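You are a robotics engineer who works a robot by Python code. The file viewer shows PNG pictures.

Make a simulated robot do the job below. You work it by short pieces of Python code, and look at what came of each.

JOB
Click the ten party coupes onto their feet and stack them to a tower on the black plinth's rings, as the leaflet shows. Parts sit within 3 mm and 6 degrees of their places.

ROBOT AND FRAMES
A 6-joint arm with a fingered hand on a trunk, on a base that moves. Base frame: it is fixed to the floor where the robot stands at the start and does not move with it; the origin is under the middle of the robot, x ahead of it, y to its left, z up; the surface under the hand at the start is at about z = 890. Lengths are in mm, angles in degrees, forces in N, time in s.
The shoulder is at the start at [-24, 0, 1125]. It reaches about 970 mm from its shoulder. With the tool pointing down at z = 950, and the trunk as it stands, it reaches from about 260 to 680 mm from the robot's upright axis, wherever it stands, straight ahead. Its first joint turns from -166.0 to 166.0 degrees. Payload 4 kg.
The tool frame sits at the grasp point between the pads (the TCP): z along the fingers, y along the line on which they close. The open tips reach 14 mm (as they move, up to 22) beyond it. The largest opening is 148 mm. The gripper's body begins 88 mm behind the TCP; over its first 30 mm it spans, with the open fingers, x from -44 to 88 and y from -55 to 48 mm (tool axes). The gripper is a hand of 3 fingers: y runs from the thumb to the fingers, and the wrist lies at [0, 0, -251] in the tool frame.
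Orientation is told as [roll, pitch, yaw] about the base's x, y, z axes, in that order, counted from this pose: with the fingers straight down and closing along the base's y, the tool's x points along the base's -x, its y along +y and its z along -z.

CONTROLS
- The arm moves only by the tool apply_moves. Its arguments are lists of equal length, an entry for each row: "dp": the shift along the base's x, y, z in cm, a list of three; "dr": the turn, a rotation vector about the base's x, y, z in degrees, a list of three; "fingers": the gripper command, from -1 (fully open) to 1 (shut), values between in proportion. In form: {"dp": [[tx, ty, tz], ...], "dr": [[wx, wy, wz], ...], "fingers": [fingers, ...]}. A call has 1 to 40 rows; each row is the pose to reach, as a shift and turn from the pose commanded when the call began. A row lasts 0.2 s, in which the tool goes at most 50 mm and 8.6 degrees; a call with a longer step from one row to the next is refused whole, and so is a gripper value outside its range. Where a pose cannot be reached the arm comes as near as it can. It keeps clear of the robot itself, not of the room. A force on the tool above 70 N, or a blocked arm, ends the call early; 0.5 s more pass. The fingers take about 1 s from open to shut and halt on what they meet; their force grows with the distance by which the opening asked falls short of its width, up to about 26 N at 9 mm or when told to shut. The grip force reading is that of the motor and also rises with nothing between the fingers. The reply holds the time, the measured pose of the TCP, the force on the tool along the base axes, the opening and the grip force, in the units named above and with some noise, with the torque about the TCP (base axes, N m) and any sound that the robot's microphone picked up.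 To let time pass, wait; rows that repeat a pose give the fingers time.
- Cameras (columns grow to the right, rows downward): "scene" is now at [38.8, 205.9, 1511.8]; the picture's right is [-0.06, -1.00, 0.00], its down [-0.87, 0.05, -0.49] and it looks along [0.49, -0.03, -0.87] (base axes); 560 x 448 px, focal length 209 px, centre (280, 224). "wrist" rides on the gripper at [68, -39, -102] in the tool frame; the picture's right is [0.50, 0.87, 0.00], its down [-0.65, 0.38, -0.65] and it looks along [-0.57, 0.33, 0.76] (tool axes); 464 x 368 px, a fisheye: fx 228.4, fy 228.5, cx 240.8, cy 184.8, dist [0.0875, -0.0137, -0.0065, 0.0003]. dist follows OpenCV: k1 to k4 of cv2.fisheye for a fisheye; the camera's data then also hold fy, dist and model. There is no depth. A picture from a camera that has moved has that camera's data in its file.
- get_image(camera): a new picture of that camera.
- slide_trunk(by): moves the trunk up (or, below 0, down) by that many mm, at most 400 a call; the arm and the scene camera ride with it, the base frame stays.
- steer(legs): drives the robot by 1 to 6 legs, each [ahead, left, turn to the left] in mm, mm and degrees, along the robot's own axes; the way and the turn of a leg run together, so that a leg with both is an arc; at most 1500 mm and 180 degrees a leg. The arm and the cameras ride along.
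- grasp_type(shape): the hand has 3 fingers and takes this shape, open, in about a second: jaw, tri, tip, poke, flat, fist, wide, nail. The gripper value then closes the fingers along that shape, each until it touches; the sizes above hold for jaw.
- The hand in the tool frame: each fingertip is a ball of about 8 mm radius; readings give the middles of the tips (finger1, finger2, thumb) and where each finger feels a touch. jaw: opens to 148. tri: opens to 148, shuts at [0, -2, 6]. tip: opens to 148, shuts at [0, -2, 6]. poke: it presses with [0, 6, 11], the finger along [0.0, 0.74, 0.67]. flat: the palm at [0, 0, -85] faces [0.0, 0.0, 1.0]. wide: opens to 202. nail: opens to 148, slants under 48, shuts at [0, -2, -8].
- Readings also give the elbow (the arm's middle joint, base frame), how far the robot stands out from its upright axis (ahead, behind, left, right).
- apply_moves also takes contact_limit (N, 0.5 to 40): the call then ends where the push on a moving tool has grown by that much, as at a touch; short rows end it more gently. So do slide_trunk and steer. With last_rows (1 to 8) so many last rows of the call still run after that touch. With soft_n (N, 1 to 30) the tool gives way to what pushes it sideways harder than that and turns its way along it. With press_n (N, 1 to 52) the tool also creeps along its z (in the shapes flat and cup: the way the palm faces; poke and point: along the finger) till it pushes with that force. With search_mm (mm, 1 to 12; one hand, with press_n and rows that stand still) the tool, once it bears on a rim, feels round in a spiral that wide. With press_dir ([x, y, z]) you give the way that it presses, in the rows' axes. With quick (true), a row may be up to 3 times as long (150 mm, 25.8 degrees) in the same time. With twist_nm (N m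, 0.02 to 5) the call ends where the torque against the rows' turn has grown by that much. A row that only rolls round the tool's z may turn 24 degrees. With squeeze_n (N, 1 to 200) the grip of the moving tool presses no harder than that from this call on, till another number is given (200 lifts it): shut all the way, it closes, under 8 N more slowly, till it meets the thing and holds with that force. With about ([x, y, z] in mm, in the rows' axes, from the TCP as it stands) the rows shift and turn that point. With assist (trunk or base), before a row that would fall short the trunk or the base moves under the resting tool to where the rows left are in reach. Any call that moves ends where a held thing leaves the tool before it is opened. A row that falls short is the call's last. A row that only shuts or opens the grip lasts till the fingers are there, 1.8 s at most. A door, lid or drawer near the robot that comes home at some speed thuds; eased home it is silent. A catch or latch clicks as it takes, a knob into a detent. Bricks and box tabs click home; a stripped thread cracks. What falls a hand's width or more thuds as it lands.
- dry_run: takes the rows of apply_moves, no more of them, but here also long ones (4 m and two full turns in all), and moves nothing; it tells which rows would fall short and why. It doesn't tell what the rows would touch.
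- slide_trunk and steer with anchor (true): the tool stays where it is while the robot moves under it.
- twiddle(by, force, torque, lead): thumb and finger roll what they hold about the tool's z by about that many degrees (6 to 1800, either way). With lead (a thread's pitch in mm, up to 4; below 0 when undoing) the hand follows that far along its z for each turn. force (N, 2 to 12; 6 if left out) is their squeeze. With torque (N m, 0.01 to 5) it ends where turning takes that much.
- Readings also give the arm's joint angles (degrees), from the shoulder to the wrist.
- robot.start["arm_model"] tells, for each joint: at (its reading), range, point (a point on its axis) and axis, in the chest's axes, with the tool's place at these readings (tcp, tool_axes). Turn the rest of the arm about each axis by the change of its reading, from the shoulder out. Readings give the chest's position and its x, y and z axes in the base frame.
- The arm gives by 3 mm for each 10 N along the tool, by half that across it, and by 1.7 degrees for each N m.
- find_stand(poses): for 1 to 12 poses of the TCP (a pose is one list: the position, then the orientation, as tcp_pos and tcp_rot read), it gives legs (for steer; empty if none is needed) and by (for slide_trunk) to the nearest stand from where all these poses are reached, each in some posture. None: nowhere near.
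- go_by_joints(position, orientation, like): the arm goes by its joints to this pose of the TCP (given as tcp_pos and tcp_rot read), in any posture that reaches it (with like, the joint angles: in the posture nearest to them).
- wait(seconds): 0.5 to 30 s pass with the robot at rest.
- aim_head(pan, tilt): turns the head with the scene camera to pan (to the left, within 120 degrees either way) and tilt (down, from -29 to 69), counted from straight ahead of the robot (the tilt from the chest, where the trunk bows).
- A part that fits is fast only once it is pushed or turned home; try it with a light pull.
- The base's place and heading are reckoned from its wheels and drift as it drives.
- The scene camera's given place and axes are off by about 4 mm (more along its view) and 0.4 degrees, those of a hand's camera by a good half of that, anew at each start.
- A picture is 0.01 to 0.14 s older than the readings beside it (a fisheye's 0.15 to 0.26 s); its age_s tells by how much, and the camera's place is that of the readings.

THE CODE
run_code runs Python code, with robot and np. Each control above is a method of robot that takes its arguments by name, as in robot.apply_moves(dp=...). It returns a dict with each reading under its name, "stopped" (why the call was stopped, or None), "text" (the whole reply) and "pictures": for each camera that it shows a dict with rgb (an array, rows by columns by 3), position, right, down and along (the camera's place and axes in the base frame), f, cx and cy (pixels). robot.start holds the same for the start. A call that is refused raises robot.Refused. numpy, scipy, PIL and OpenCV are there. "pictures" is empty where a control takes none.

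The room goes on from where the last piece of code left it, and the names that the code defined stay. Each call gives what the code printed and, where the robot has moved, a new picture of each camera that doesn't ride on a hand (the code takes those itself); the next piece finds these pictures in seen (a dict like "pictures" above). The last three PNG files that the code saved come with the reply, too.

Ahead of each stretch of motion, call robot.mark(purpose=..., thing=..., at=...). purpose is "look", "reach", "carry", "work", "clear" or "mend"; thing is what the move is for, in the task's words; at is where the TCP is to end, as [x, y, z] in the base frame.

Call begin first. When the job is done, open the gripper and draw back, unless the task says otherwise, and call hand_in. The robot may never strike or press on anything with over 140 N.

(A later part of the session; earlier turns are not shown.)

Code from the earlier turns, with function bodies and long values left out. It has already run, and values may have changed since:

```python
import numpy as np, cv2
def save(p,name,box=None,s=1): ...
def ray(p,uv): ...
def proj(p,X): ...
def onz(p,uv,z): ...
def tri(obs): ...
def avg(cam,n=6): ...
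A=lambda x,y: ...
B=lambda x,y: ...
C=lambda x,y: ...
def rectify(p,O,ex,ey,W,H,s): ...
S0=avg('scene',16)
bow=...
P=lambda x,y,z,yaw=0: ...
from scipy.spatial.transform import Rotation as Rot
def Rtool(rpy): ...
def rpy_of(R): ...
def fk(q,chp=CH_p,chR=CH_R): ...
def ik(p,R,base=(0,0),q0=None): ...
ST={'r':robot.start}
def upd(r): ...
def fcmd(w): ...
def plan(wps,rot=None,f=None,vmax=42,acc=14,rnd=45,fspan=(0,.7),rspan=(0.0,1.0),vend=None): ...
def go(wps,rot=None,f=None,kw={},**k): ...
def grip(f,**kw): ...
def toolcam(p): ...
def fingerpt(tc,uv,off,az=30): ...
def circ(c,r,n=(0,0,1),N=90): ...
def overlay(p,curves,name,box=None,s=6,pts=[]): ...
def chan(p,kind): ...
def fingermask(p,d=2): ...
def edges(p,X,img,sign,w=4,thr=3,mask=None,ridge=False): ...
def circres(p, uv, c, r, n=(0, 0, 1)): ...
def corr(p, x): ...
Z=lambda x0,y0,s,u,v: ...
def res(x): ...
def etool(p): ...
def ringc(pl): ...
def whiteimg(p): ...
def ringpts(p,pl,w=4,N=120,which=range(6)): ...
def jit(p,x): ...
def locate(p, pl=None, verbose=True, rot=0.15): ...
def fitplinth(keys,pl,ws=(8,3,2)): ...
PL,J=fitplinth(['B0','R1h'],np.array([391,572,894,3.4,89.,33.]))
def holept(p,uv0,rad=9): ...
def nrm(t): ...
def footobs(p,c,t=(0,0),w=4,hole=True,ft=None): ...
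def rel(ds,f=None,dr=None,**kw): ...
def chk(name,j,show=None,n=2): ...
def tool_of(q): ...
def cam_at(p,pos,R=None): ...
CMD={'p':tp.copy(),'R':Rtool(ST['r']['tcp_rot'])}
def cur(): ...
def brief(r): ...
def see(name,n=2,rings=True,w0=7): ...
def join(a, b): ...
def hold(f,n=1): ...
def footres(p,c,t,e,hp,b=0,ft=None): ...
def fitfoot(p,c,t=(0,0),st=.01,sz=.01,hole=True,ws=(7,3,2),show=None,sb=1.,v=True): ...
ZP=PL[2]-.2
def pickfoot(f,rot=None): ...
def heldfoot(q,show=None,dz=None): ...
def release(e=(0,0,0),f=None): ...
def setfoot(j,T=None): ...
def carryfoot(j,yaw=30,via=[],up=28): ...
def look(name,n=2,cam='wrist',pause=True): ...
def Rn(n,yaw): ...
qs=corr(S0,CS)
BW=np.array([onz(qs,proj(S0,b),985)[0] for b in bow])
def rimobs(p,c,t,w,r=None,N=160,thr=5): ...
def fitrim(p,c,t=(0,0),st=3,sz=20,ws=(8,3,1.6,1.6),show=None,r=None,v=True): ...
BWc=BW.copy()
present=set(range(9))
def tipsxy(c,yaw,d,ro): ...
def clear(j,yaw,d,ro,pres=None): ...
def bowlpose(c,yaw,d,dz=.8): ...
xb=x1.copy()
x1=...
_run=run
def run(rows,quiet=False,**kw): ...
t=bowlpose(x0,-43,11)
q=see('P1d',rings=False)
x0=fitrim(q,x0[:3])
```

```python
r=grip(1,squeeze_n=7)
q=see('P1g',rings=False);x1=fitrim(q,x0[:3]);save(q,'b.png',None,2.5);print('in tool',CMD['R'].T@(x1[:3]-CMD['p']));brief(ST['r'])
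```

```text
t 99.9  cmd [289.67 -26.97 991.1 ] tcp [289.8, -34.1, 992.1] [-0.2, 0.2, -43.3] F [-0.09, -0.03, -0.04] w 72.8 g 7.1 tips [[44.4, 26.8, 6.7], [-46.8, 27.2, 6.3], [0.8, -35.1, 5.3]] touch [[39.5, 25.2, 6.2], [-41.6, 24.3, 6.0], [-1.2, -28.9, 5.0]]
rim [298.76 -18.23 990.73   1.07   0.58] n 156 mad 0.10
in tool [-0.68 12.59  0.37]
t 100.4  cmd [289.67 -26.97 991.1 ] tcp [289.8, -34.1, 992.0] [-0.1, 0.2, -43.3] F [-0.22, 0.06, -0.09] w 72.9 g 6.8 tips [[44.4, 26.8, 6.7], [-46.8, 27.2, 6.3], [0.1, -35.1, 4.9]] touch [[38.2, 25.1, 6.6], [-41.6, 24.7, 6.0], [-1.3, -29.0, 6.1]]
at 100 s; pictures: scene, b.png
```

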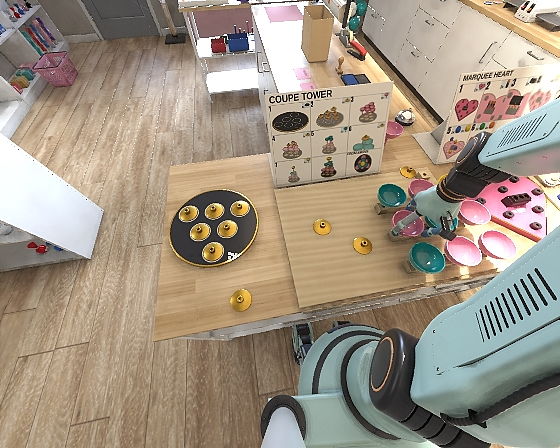

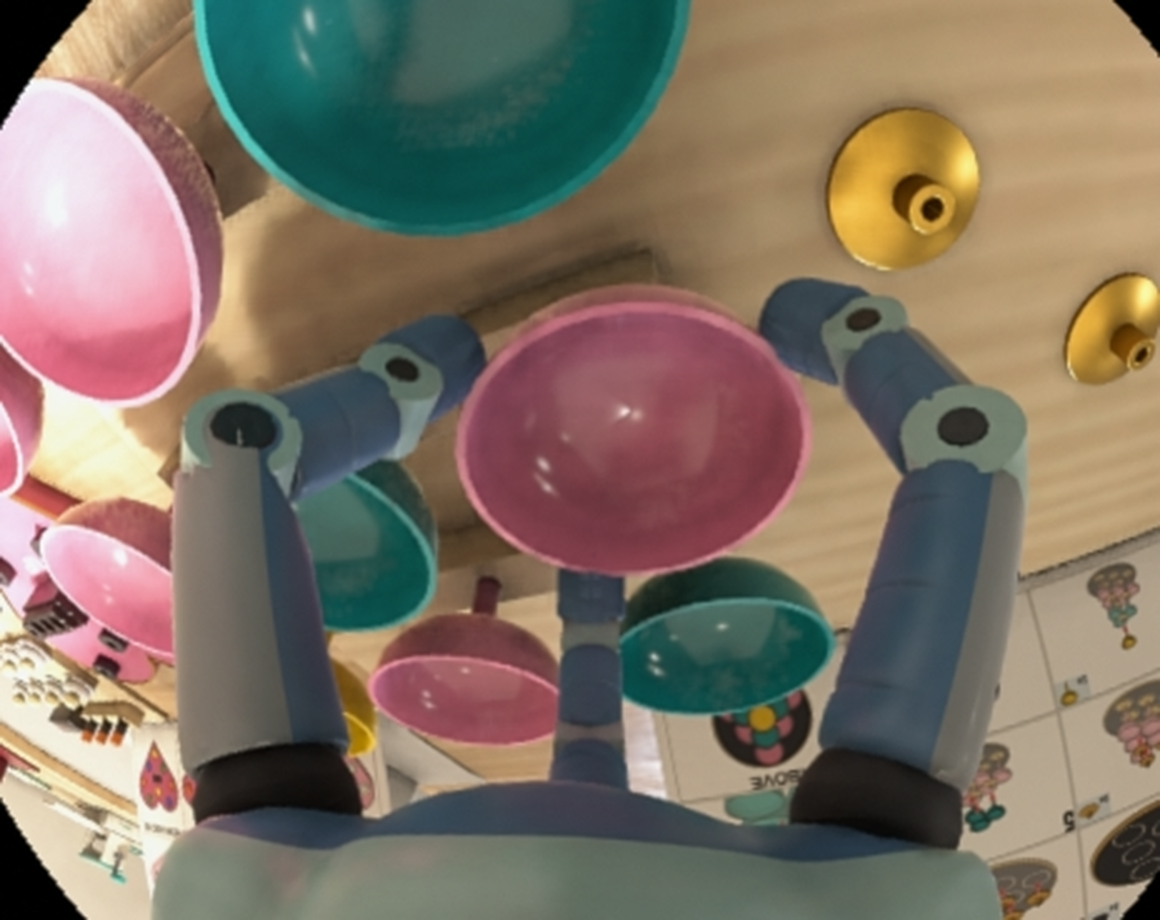

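```python
LB=92.
def inhand(q,x0=None,show=None,**k):
    c,R=cur();c0=c+R@ST['bo'] if x0 is None else x0
    x=fitrim(q,c0[:3],show=show,**k);ST['bo']=R.T@(x[:3]-c);n=nrm(x[3:]);ST['bn']=R.T@n
    print('   bowl in tool',ST['bo'],'tilt in tool',np.degrees(ST['bn'][:2]),'tip',x[:3]-LB*n);return x
ST['bo']=CMD['R'].T@(x1[:3]-CMD['p'])
robot.mark(purpose='carry',thing='pink coupe bowl',at=[427,650,1000])
rel([[0,0,0],[0,0,0],[0,0,5],[0,0,14],[0,0,26],[0,0,40],[0,0,52],[0,0,60]],squeeze_n=20)
q=see('P1l',rings=False);x1=inhand(q);save(q,'b.png',None,2.5);brief(ST['r'])
```

```text
t 102.4  cmd [ 289.67  -26.97 1051.1 ] tcp [290.2, -33.7, 1051.0] [-0.2, 0.2, -43.3] F [0.3, -0.3, -0.4] w 71.6 g 20.2 tips [[44.0, 25.4, 6.3], [-46.8, 27.2, 6.3], [0.6, -32.7, 4.7]] touch [[39.3, 25.0, 6.2], [-42.7, 24.6, 6.3], [-0.9, -27.5, 5.2]]
rim [ 299.77  -18.22 1051.07    1.44    0.68] n 147 mad 0.10
   bowl in tool [-1.42 13.29  0.03] tilt in tool [-0.59  1.48] tip [297.47 -19.31 959.11]
t 102.9  cmd [ 289.67  -26.97 1051.1 ] tcp [290.2, -33.7, 1051.4] [-0.1, 0.2, -43.3] F [0.01, -0.07, -0.34] w 71.6 g 19.3 tips [[43.0, 26.4, 6.5], [-46.8, 27.2, 6.3], [0.6, -32.7, 4.7]] touch [[38.3, 24.3, 6.3], [-43.4, 25.3, 5.8], [-0.9, -27.8, 5.4]]
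at 103 s; pictures: scene, b.png
```

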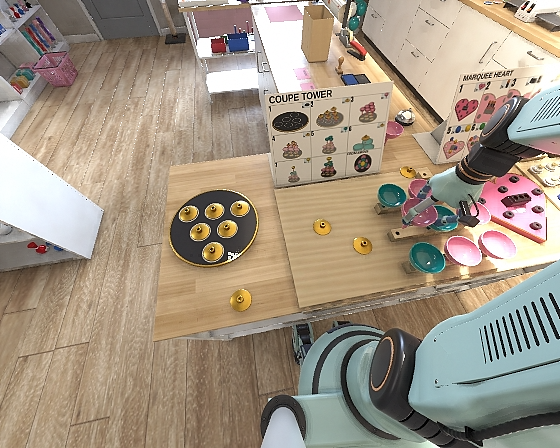

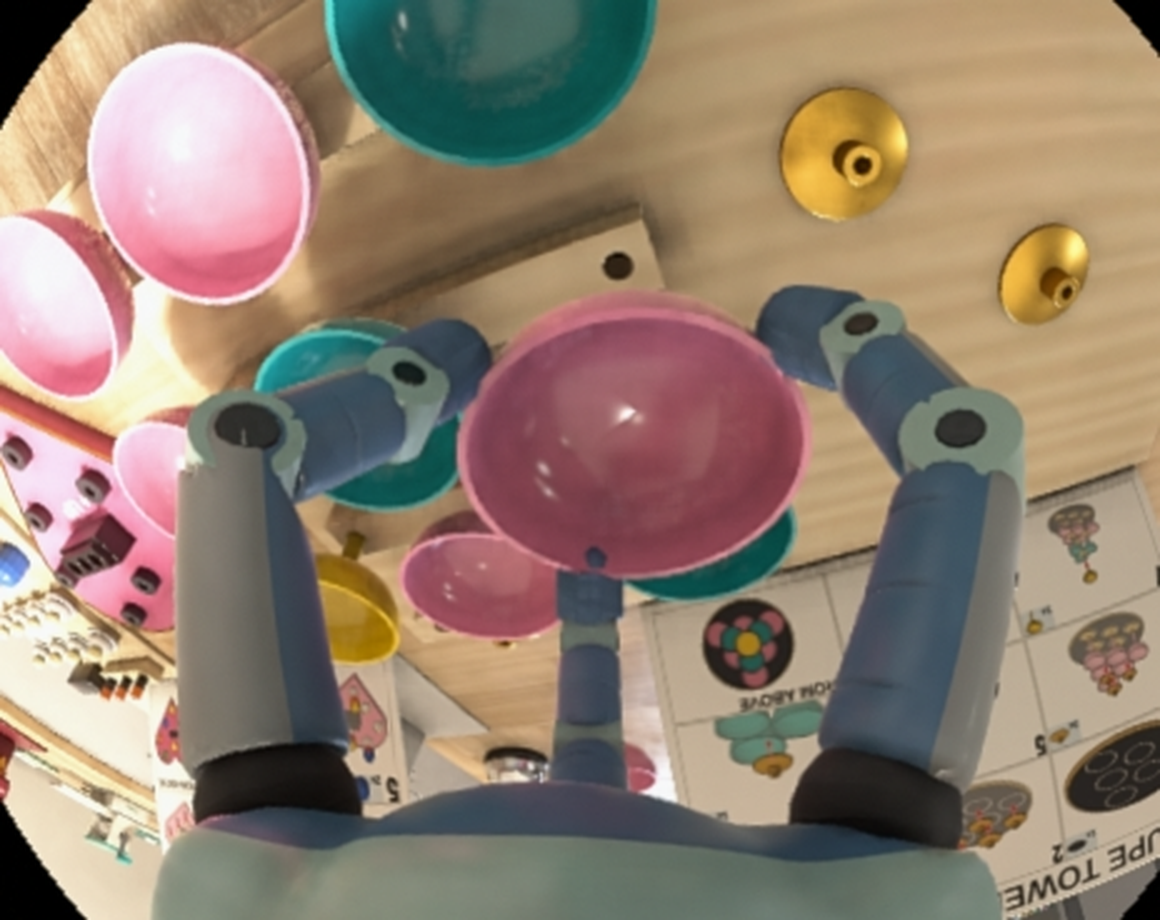

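```python
def upright(yaw):
    R=Rtool([0,0,yaw]);n=R@ST['bn'];a=np.cross(n,[0,0,1]);s=np.linalg.norm(a)
    return Rot.from_rotvec(a/(s+1e-12)*np.arctan2(s,n[2])).as_matrix()@R
def tcp_for_tip(tip,R): return np.array(tip)+[0,0,LB]-R@ST['bo']
SOCK=ringc(PL).copy();SOCK[:,2]=ZP+21
R=upright(-43);t=tcp_for_tip(SOCK[0]+[0,0,12],R)
robot.mark(purpose='carry',thing='pink coupe bowl',at=(t-[0,0,21]).tolist())
go([(310,150,1055),t+[-20,-25,22],t+[0,0,14],t],R,rnd=50,vmax=40,acc=10)
q=see('A1');x=inhand(q,show='b.png');save(q,'a.png',None,3)
f=fitfoot(q,np.r_[SOCK[0,:2],ZP],hole=False,show='c.png');print(SOCK[0])
```

```text
t 107.6  cmd [ 425.15  649.62 1021.37] tcp [423.9, 641.4, 1021.1] [1.3, -0.4, -43.3] F [0.6, -0.2, -0.9] w 70.7 g 19.9 tips [[43.0, 26.4, 6.5], [-46.8, 27.7, 6.5], [-0.3, -31.6, 5.3]] touch [[39.4, 26.0, 5.7], [-42.3, 26.1, 6.4], [-1.4, -27.4, 5.2]]
  located [-0.47 -2.41 -1.37 -0.02 -0.39 -0.08] {1: 83, 2: 76, 3: 57, 4: 120, 5: 92, 6: 49} mad 0.19
rim [ 436.53  656.13 1020.84   -1.28   -0.01] n 132 mad 0.10
   bowl in tool [-2.01 14.27  0.11] tilt in tool [0.34 0.6 ] tip [438.58 656.14 928.86]
foot [435.14 658.43 896.7    0.    -0.     0.49] n 72 mad 0.12 hole 
[435.25 658.37 917.7 ]
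at 108 s; pictures: scene, b.png, a.png, c.png
```

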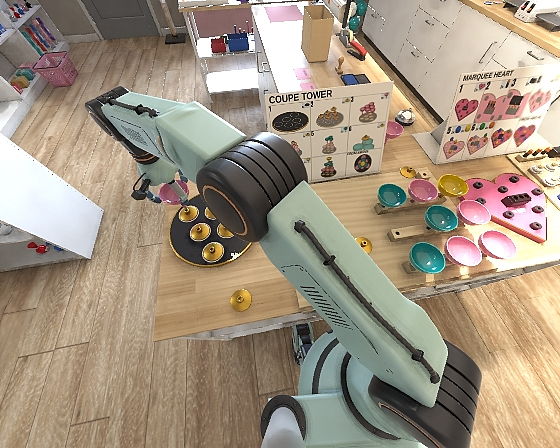

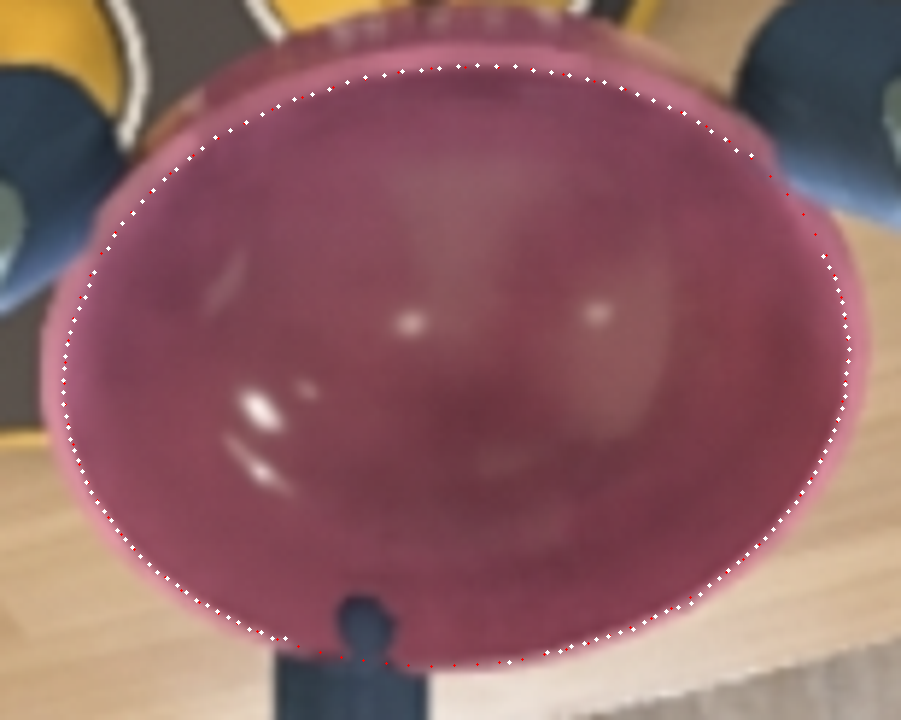

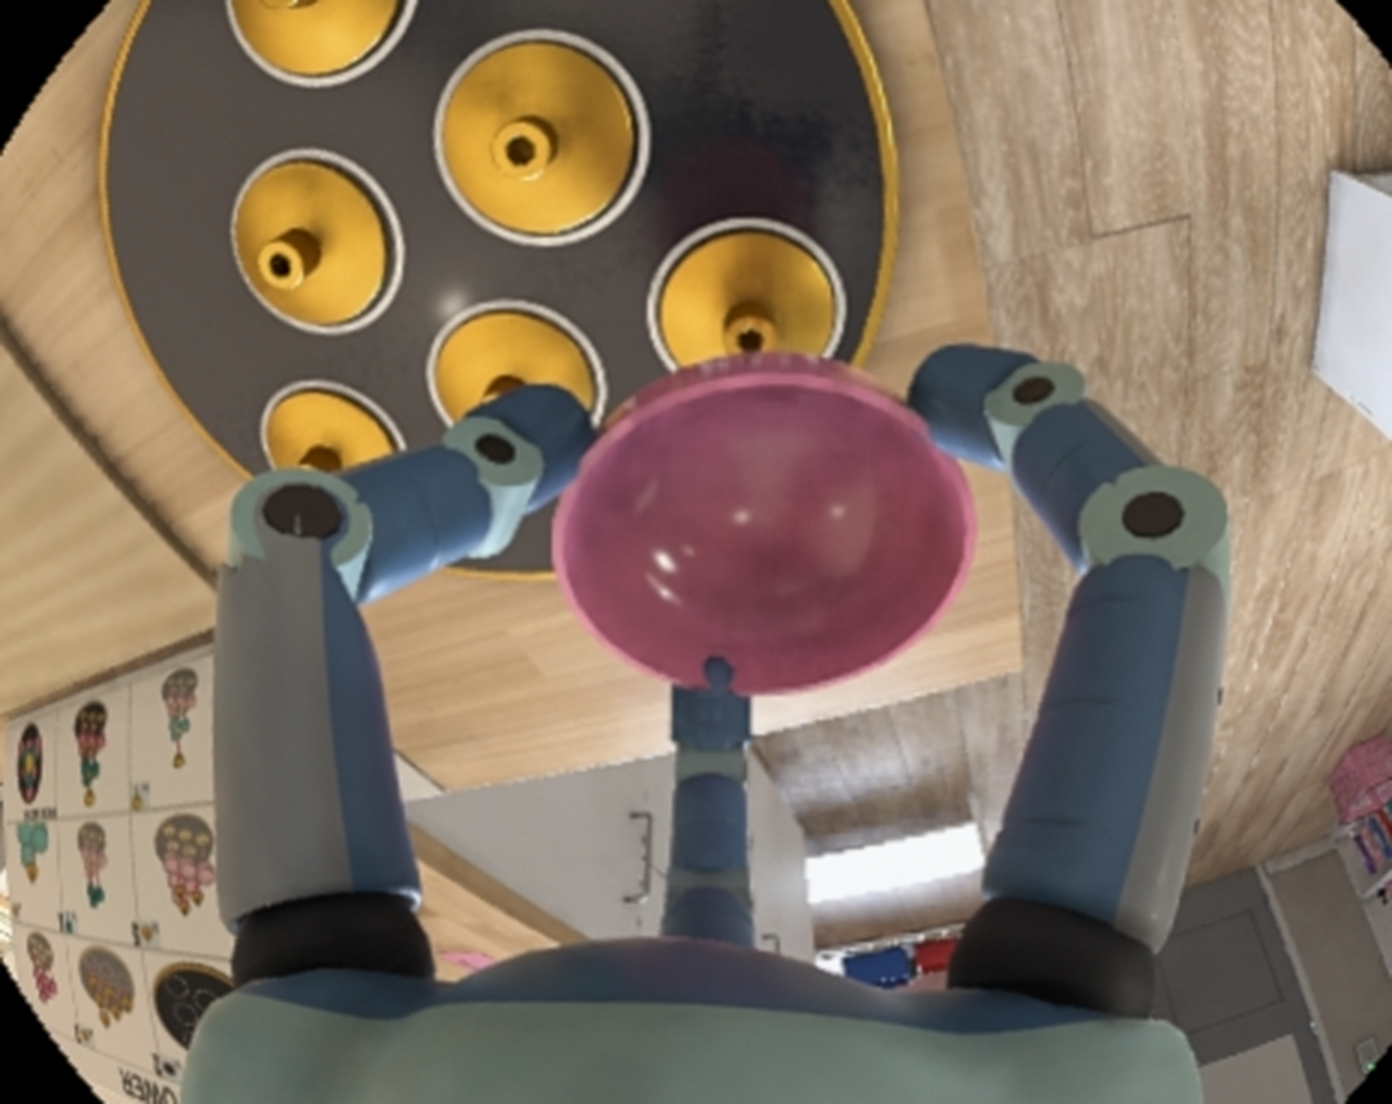

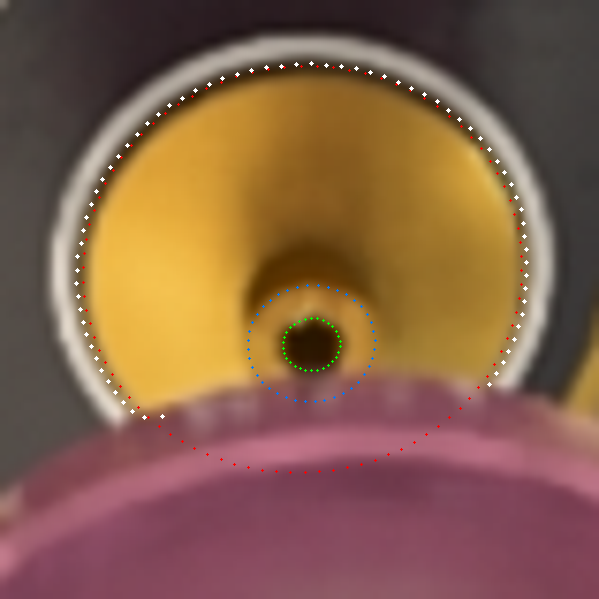

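```python
def aim(x,sock,zs,**kw):
    # rows that make the bowl upright and bring its tip to sock + z for z in zs
    c,R=cur();n=nrm(x[3:]);a=np.cross(n,[0,0,1]);rv=a/(np.linalg.norm(a)+1e-12)*np.degrees(np.arccos(n[2]))
    R2=Rot.from_rotvec(np.radians(rv)).as_matrix()@R
    ds=[tcp_for_tip(np.array(sock)+[0,0,z],R2)-c for z in zs]
    return rel(ds,dr=[rv]*len(ds),**kw)
sk=np.r_[f[:2],ZP+21]
robot.mark(purpose='work',thing='pink coupe bowl',at=(CMD['p']+[-3,2,-20]).tolist())
r=aim(x,sk,[8,4,1,-1,-3,-5,-7,-9,-11],contact_limit=3)
q=see('A2');x=inhand(q,show='b.png');save(q,'a.png',(130,20,340,240),5)
f=fitfoot(q,np.r_[SOCK[0,:2],ZP],hole=False);brief(ST['r'])
```

```text
t 110.7 STOP stopped in row 9: the force on the tool changed by as much as was aske cmd [423.94 649.37 999.96] tcp [423.4, 644.3, 1000.8] [0.8, 0.3, -43.4] F [0.4, -0.5, 0.8] w 69.9 g 20.2 tips [[43.6, 26.7, 5.5], [-46.8, 27.7, 6.5], [0.0, -32.2, 5.2]] touch [[37.5, 25.9, 5.7], [-43.3, 26.8, 7.1], [-1.6, -26.7, 6.1]]
   !! heard: snap
  located [-0.33 -0.18  0.18  0.02 -0.38  0.07] {1: 70, 2: 63, 3: 52, 4: 120, 5: 90, 6: 56} mad 0.19
rim [ 435.44  658.43 1000.8    -0.4    -0.25] n 136 mad 0.10
   bowl in tool [-1.92 14.26  0.01] tilt in tool [0.46 0.14] tip [436.08 658.83 908.81]
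foot [435.65 658.72 896.7    0.     0.     0.59] n 56 mad 0.15 hole 
t 111.2  cmd [ 424.31  649.31 1000.67] tcp [423.4, 644.3, 1000.8] [0.8, 0.3, -43.4] F [-0.42, -0.01, 0.38] w 69.9 g 20.2 tips [[43.6, 26.7, 5.5], [-46.8, 27.7, 6.5], [0.0, -32.2, 5.2]] touch [[38.1, 25.1, 6.3], [-43.2, 26.0, 6.9], [-1.0, -27.2, 6.8]]
at 111 s; pictures: scene, b.png, a.png
```

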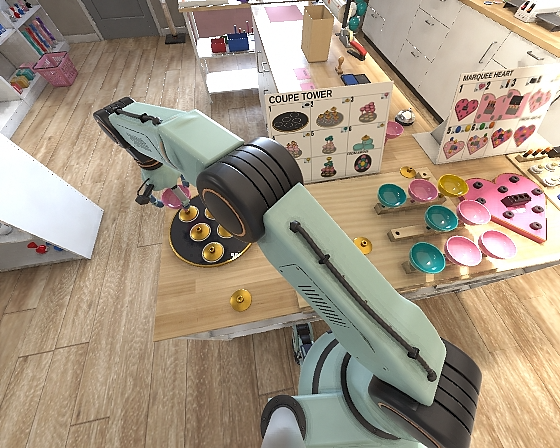

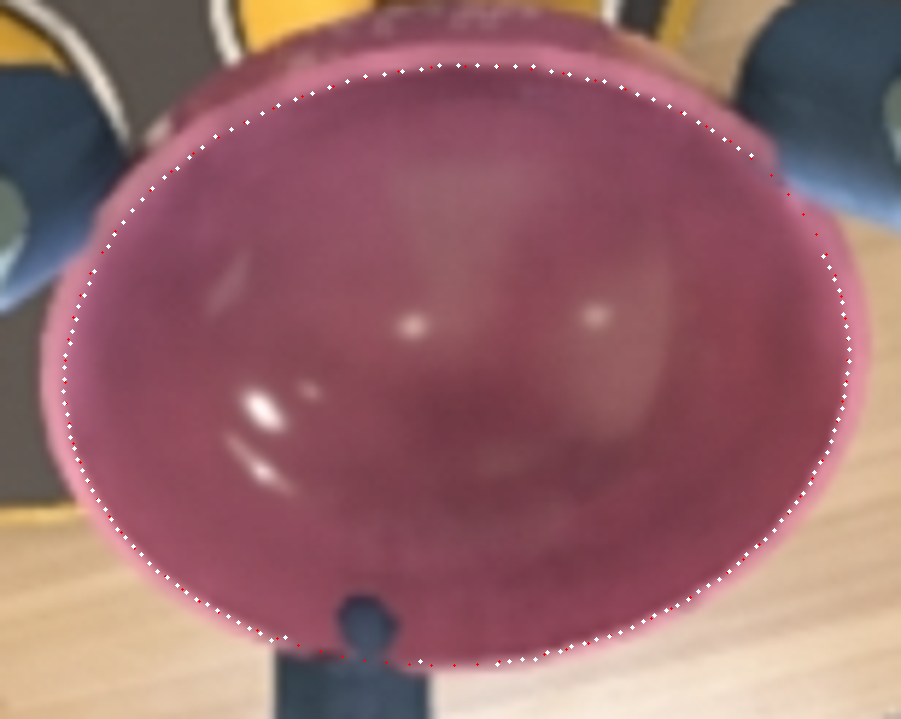

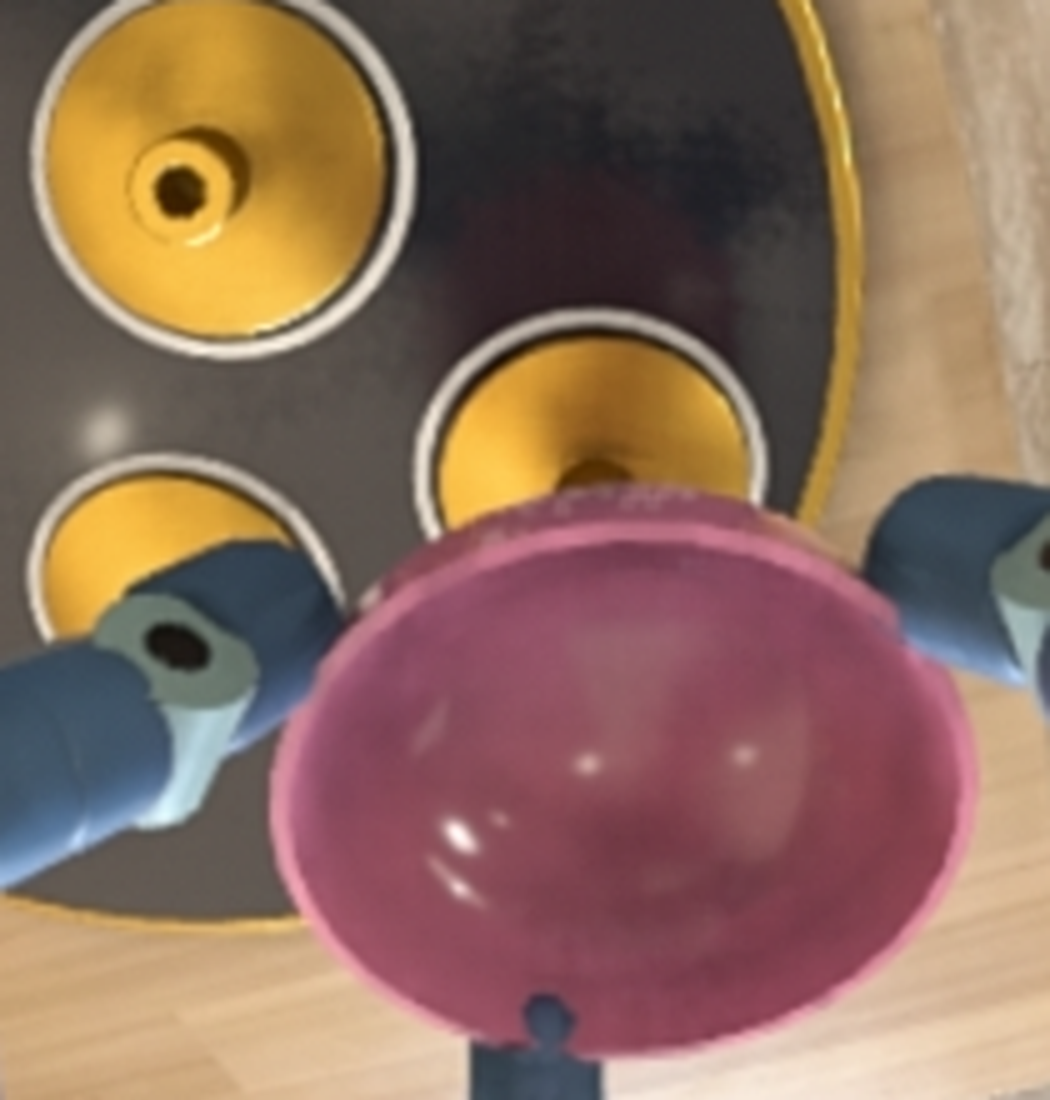

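```python
def footrise(q,T,zs=(0,6)):
    # compares the foot's visible edge with 'stayed' and 'came along'
    out=[]
    for dz in zs:
        x=fitfoot(q,np.r_[T[:2],T[2]+dz],hole=False,v=False,ws=(4,2.5,2));out.append(x[:2]-T[:2]);print('   foot if risen',dz,'offset',x[:2]-T[:2],'swell %.2f'%x[5])
    return out
T=np.r_[f[:2],ZP]
rel([[0,0,3],[0,0,6]])
q=see('A3');x=inhand(q);footrise(q,T);save(q,'a.png',(130,20,340,240),5)
```

```text
t 112.0  cmd [ 424.31  649.31 1006.67] tcp [423.0, 644.5, 1008.2] [0.8, 0.4, -43.2] F [-0.3, 0.6, -0.3] w 69.9 g 20.0 tips [[43.6, 26.7, 5.5], [-46.8, 27.7, 6.5], [0.0, -32.2, 5.2]] touch [[38.0, 25.9, 5.5], [-43.2, 26.0, 5.9], [-0.1, -27.1, 5.3]]
  located [-0.73 -0.04 -0.56  0.06 -0.42  0.06] {1: 69, 2: 67, 3: 51, 4: 120, 5: 88, 6: 56} mad 0.19
rim [ 435.52  658.53 1006.75   -0.47   -0.49] n 141 mad 0.10
   bowl in tool [-1.99 14.26  0.08] tilt in tool [ 0.36 -0.08] tip [436.29 659.31 914.76]
   foot if risen 0 offset [2.04 0.29] swell 1.18
   foot if risen 6 offset [-0.63  0.59] swell 0.31
at 113 s; pictures: scene, a.png
```

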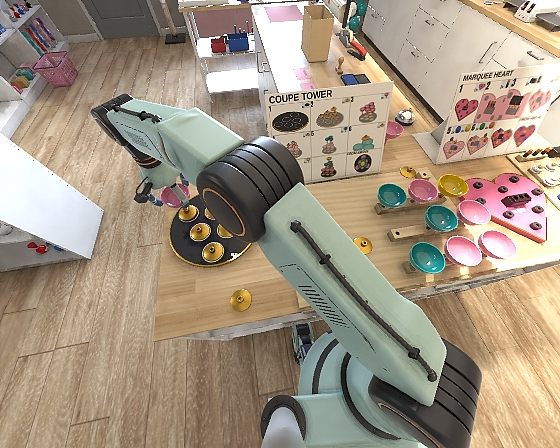

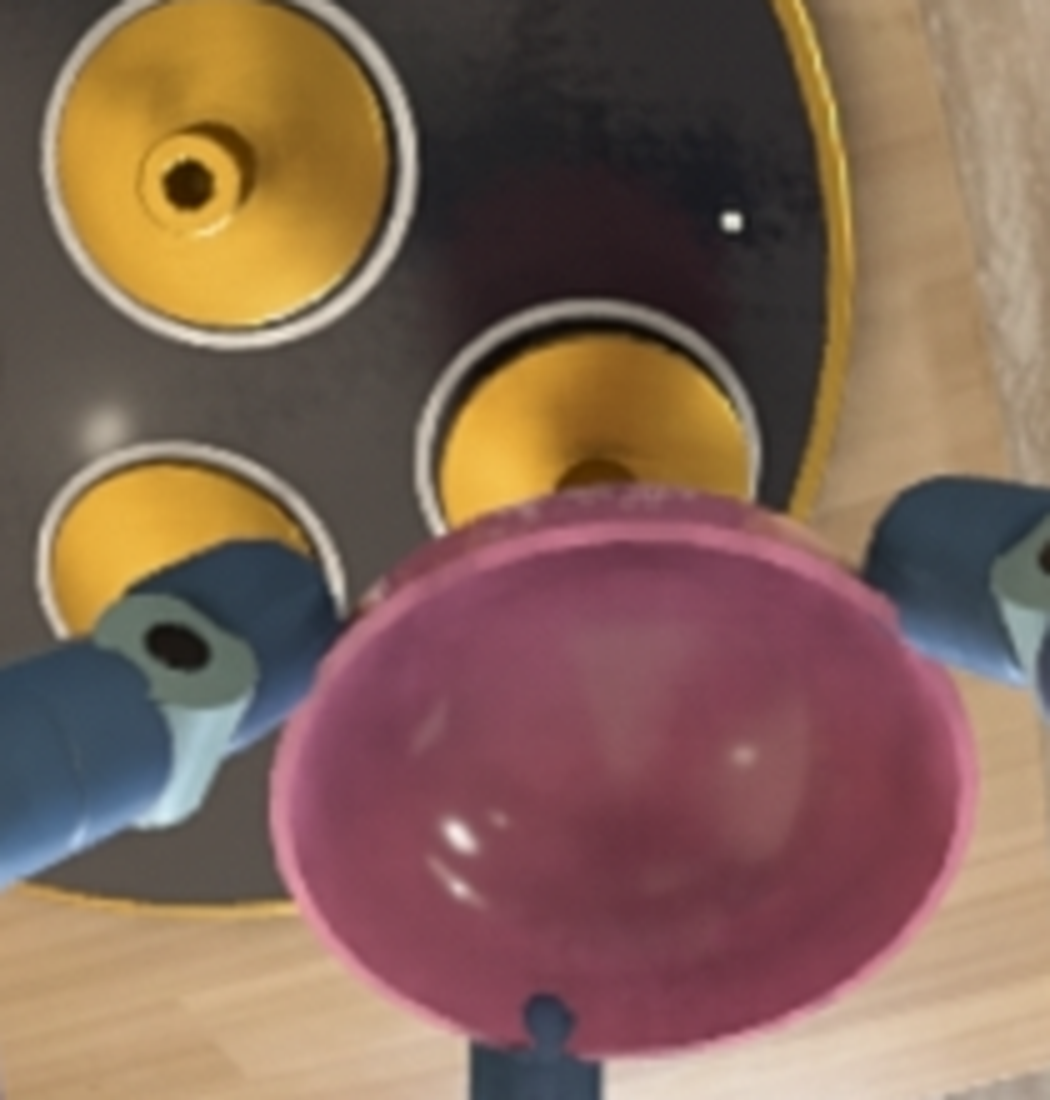

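```python
d=np.array([.2,-.7,0])
rel([d+[0,0,-3],d+[0,0,-5],d+[0,0,-6.2]],squeeze_n=7,contact_limit=2.5)
robot.mark(purpose='clear',thing='pink coupe',at=(CMD['p']+[0,0,50]).tolist())
run(hold(fcmd(102)))
q=see('A4');x=inhand(q);f=fitfoot(q,np.r_[SOCK[0,:2],ZP],hole=False);print(SOCK[0]);save(q,'a.png',None,2.5);brief(ST['r'])
```

```text
t 113.6  cmd [ 424.54  648.76 1000.49] tcp [423.1, 645.4, 1001.9] [0.7, 0.3, -43.3] F [0.4, 0.0, 0.5] w 71.9 g 7.0 tips [[43.1, 26.7, 5.0], [-47.0, 28.8, 5.7], [0.5, -33.3, 5.3]] touch [[38.7, 26.3, 5.5], [-42.9, 27.3, 5.7], [-0.8, -27.1, 6.2]]
t 115.2  cmd [ 424.54  648.76 1000.49] tcp [423.1, 645.3, 1001.7] [0.7, 0.5, -43.3] F [-0.1, 0.07, 0.19] w 105.0 g 0.1 tips [[50.2, 29.4, 6.1], [-50.8, 29.7, 6.0], [-0.5, -59.1, 6.2]] touch None
  located [-0.39  0.41 -0.59  0.04 -0.25 -0.05] {1: 69, 2: 75, 3: 39, 4: 120, 5: 89, 6: 56} mad 0.14
rim [ 435.52  658.71 1000.4    -0.4    -0.1 ] n 152 mad 0.10
   bowl in tool [-1.49 14.43 -0.02] tilt in tool [0.56 0.26] tip [436.15 658.87 908.4 ]
foot [435.72 658.62 896.7    0.     0.     0.63] n 57 mad 0.12 hole 
[435.25 658.37 917.7 ]
t 115.7  cmd [ 424.58  649.18 1000.23] tcp [423.1, 645.3, 1001.7] [0.7, 0.5, -43.3] F [0.16, 0.29, 0.0] w 105.1 g 0.1 tips [[50.2, 29.4, 6.1], [-50.8, 29.7, 6.0], [-0.5, -59.1, 6.2]] touch None
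at 116 s; pictures: scene, a.png
```

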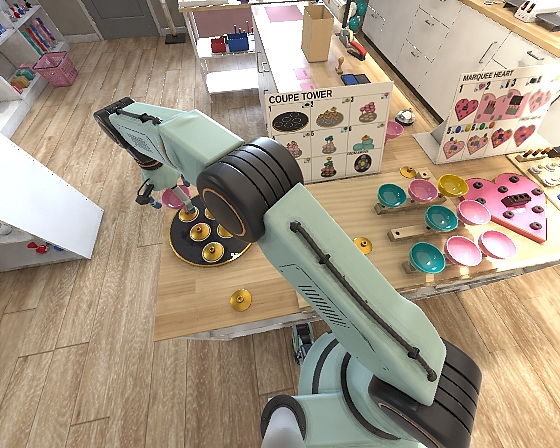

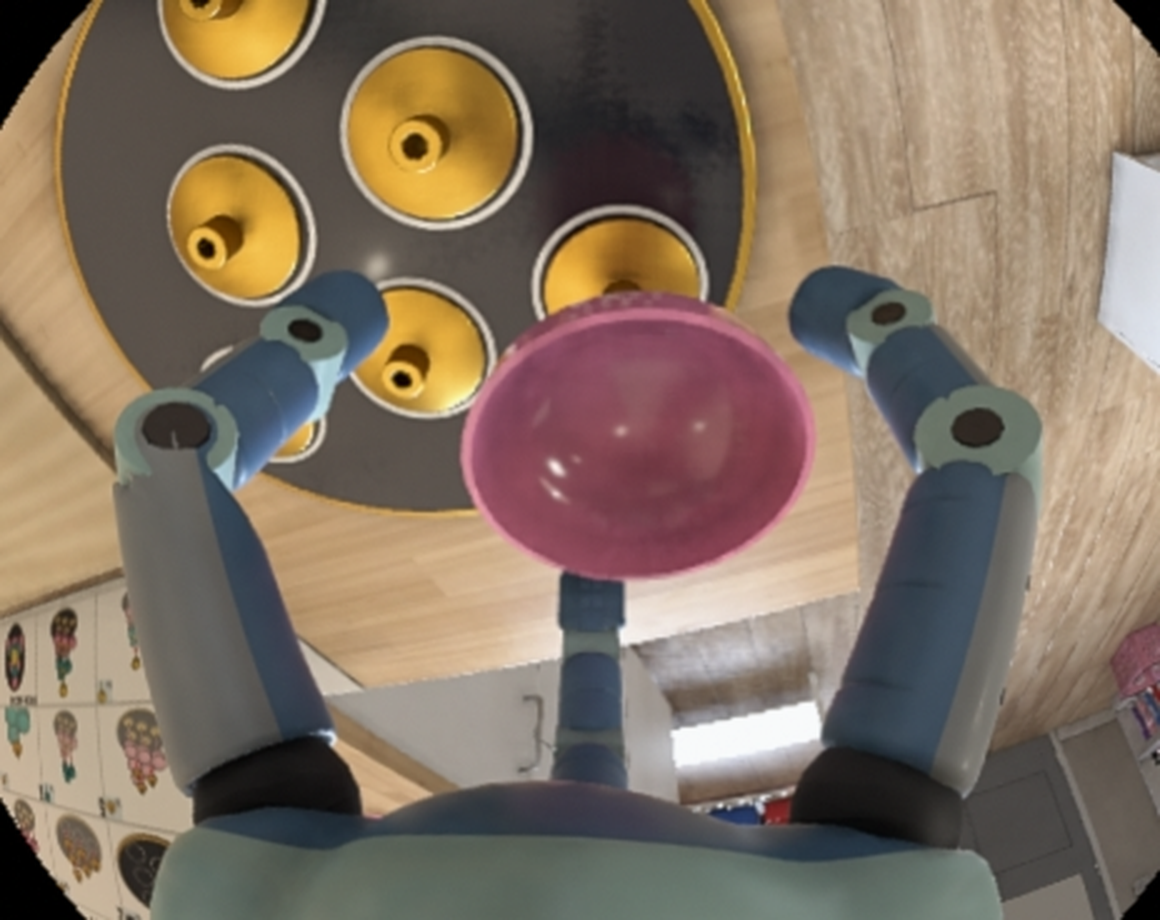

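```python
present.discard(3);RIMS={0:x[:3].copy()}
for j in [1,5,7,8]:
    print(j,[(y,round(float(clear(j,y,9,62)))) for y in range(-130,50,5) if clear(j,y,9,62)>13.5])
for j,pres in [(5,{0,2,4,6,5,8,7}),(7,{0,2,4,6,7,5}),(5,{0,2,4,6,5})]:
    print(j,pres,[(y,round(float(clear(j,y,9,62,pres)))) for y in range(-130,50,5) if clear(j,y,9,62,pres)>13.5])
```

```text
1 [(-130, 14), (-35, 15), (-30, 20), (-25, 15)]
5 [(-125, 15), (-120, 19), (-115, 16)]
7 [(40, 16), (45, 19)]
8 [(-125, 16), (-120, 21), (-115, 25), (-110, 30), (-105, 31), (-100, 26), (-95, 21), (-90, 17), (10, 16), (15, 20), (20, 25), (25, 29), (30, 31), (35, 26), (40, 22), (45, 17)]
5 {0, 2, 4, 5, 6, 7, 8} [(-125, 15), (-120, 19), (-115, 16)]
7 {0, 2, 4, 5, 6, 7} [(-125, 15), (-120, 19), (-115, 24), (-110, 29), (-105, 33), (-100, 28), (-95, 23), (-90, 19), (-85, 15), (10, 15), (15, 19), (20, 23), (25, 28), (30, 33), (35, 28), (40, 23), (45, 19)]
5 {0, 2, 4, 5, 6} [(-125, 15), (-120, 19), (-115, 24), (-110, 28), (-105, 32), (-100, 27), (-95, 22), (-90, 18), (-85, 14), (10, 14), (15, 19), (20, 23), (25, 28), (30, 32), (35, 27), (40, 23), (45, 18)]
at 116 s; pictures: none, as the robot has not moved
```

```python
DOFF=9.
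def hoverbowl(j,yaw,via,name):
    t=bowlpose(BWc[j],yaw,DOFF);robot.mark(purpose='reach',thing=name,at=t.tolist())
    c,_=cur()
    go(via+[t+[0,0,50],t+[0,0,27]],[0,0,yaw],fcmd(107),rnd=40,rspan=(.1,.85),fspan=(.2,.6))
    q=see(f'b{j}h',rings=False);x=fitrim(q,BWc[j],show='b.png',sz=2);save(q,'a.png',None,2.5);print('expected',BWc[j]);return x
def takebowl(j,x,yaw):
    t=bowlpose(x,yaw,DOFF);c,R=cur();rows=plan([t+[0,0,14],t],[0,0,yaw],None,vmax=15,acc=9,rnd=6)
    r=run(rows)
    if r.get('touch'): raise Exception('touched')
    r=grip(1,squeeze_n=7)
    q=see(f'b{j}g',rings=False);ST['bo']=CMD['R'].T@(x[:3]-CMD['p']);x=inhand(q);brief(ST['r'])
    assert ST['r']['gripper_force']>4
    present.discard(j);return x
c,_=cur()
xb=hoverbowl(1,-30,[c+[0,0,50],(400,300,1060)],'pink coupe bowl')
```

```text
t 120.6  cmd [ 409.51 -119.13 1018.5 ] tcp [408.2, -126.1, 1020.2] [-0.1, 0.1, -30.4] F [-0.1, 0.3, 0.2] w 105.5 g 0.1 tips [[52.1, 30.7, 6.2], [-52.6, 29.9, 6.2], [-0.1, -61.5, 5.4]] touch None
rim [ 414.57 -112.25  989.63   -0.13    0.02] n 160 mad 0.10
expected [ 414.01 -111.34  990.7 ]
at 121 s; pictures: scene, b.png, a.png
```

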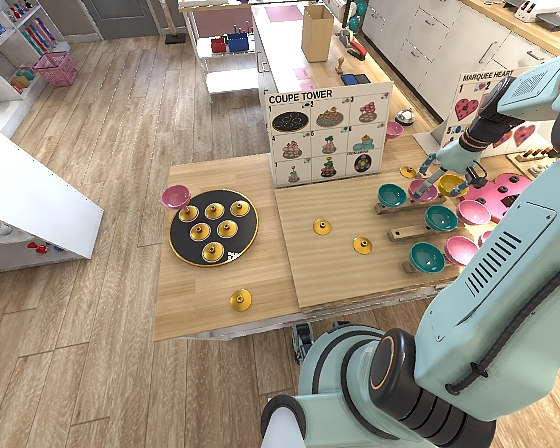

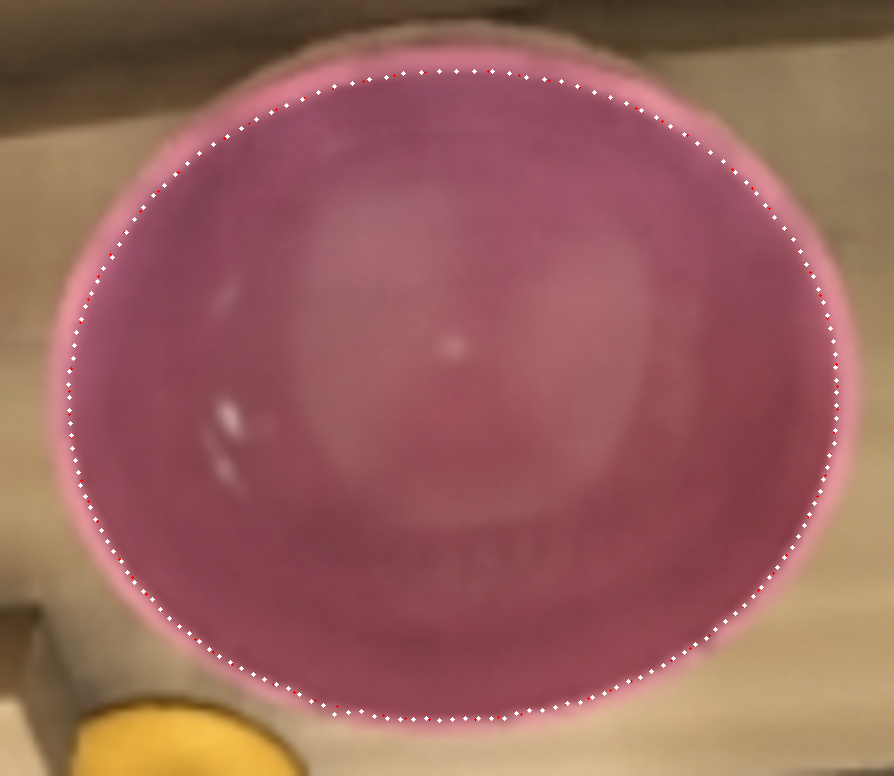

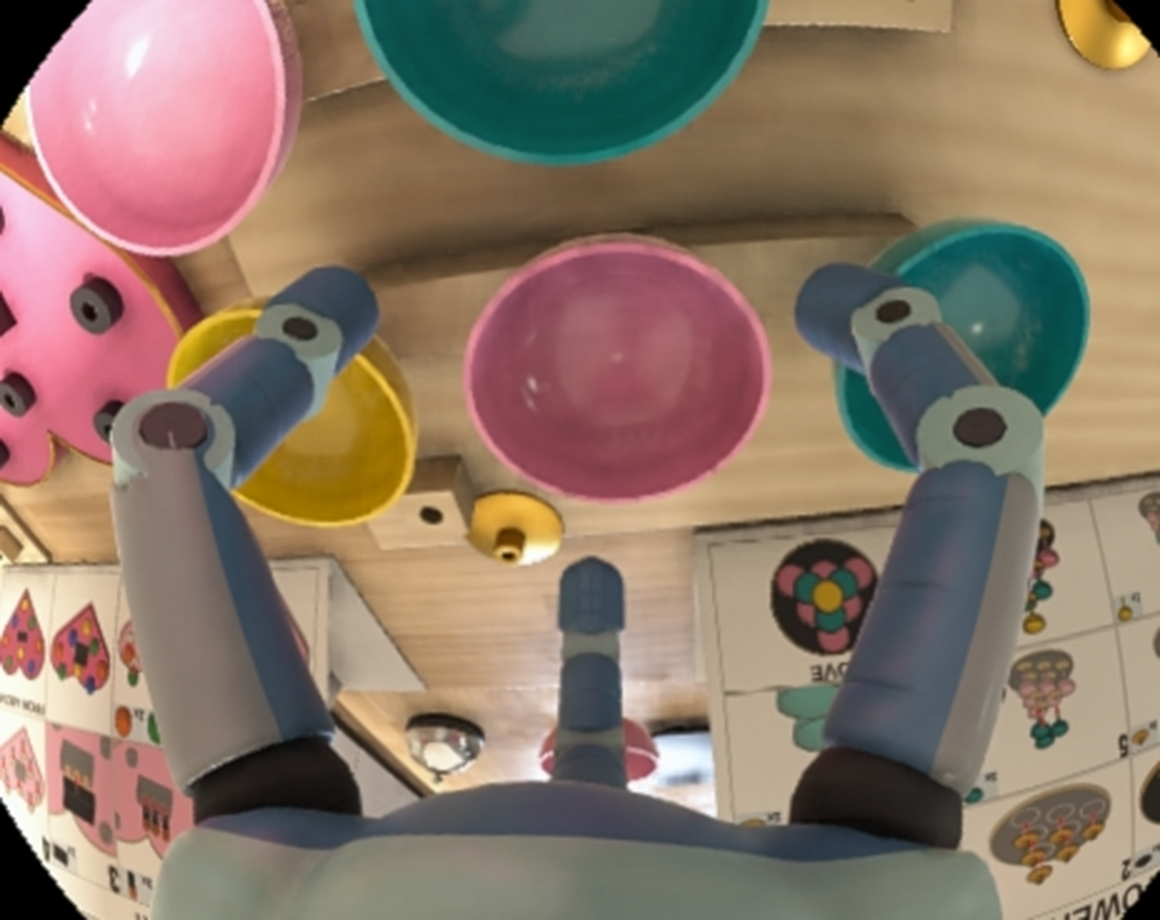

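```python
def carrybowl(sock,yaw,via,name,lift=115,h=13,rings=True):
    R=upright(yaw);t=tcp_for_tip(np.array(sock)+[0,0,h],R);c,_=cur()
    robot.mark(purpose='carry',thing=name,at=(t-[0,0,h+9]).tolist())
    rows=plan([c+[0,0,lift]]+via+[t+[0,0,35],t],R,rnd=45,vmax=40,acc=9,rspan=(.18,.9))
    run(rows,squeeze_n=11)
    q=see('A1',rings=rings);x=inhand(q,show='b.png');save(q,'a.png',None,2.5);return q,x
xb=takebowl(1,xb,-30)
q,x=carrybowl(SOCK[3],-50,[(370,100,1108),(345,480,1075)],'pink coupe bowl',lift=118)
f=fitfoot(q,np.r_[SOCK[3,:2],ZP],hole=False,show='c.png');print(SOCK[3])
```

```text
t 122.3  cmd [ 410.07 -120.05  990.43] tcp [409.7, -124.5, 991.9] [-0.1, 0.1, -30.4] F [0.3, 0.0, -0.2] w 105.5 g 0.1 tips [[52.1, 30.7, 6.2], [-52.6, 29.9, 6.2], [-0.1, -61.5, 5.4]] touch None
t 124.6  cmd [ 410.07 -120.05  990.43] tcp [409.7, -124.6, 992.0] [-0.1, 0.1, -30.4] F [0.07, -0.14, -0.02] w 76.3 g 7.5 tips [[45.5, 26.4, 5.2], [-44.6, 26.6, 5.5], [-0.4, -39.1, 5.9]] touch [[40.5, 24.5, 5.8], [-38.7, 24.2, 6.7], [-1.7, -32.9, 4.5]]
rim [ 413.48 -112.72  990.64   -0.77    0.09] n 155 mad 0.10
   bowl in tool [ 0.71  8.05 -0.22] tilt in tool [ 0.71 -0.31] tip [ 414.72 -112.86  898.65]
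t 125.1  cmd [ 410.07 -120.05  990.43] tcp [409.7, -124.6, 991.9] [-0.1, 0.1, -30.4] F [0.1, -0.27, 0.32] w 76.1 g 7.4 tips [[45.5, 26.4, 5.2], [-44.6, 26.6, 5.5], [-0.4, -39.1, 5.9]] touch [[40.0, 24.6, 6.3], [-38.7, 23.6, 5.5], [-0.5, -31.7, 4.9]]
t 130.9  cmd [ 355.29  604.39 1022.52] tcp [353.3, 599.1, 1024.0] [-0.3, 0.9, -50.0] F [0.6, 0.4, -0.3] w 74.7 g 11.2 tips [[44.6, 26.6, 6.3], [-44.6, 26.6, 5.5], [0.4, -38.2, 4.3]] touch [[39.7, 24.3, 5.6], [-39.4, 24.4, 5.1], [-1.2, -32.8, 5.8]]
  located [ 0.48  0.21 -0.34 -0.02 -0.06 -0.03] {1: 15, 2: 8, 3: 34, 4: 73, 5: 58, 6: 120} mad 0.22
rim [ 362.44  610.5  1022.44   -0.14    0.02] n 144 mad 0.10
   bowl in tool [ 0.35  8.89 -0.23] tilt in tool [ 0.82 -0.41] tip [362.67 610.47 930.44]
foot [360.69 609.97 896.7    0.     0.     0.6 ] n 61 mad 0.10 hole 
[361.  610.1 917.7]
at 131 s; pictures: scene, b.png, a.png, c.png
```

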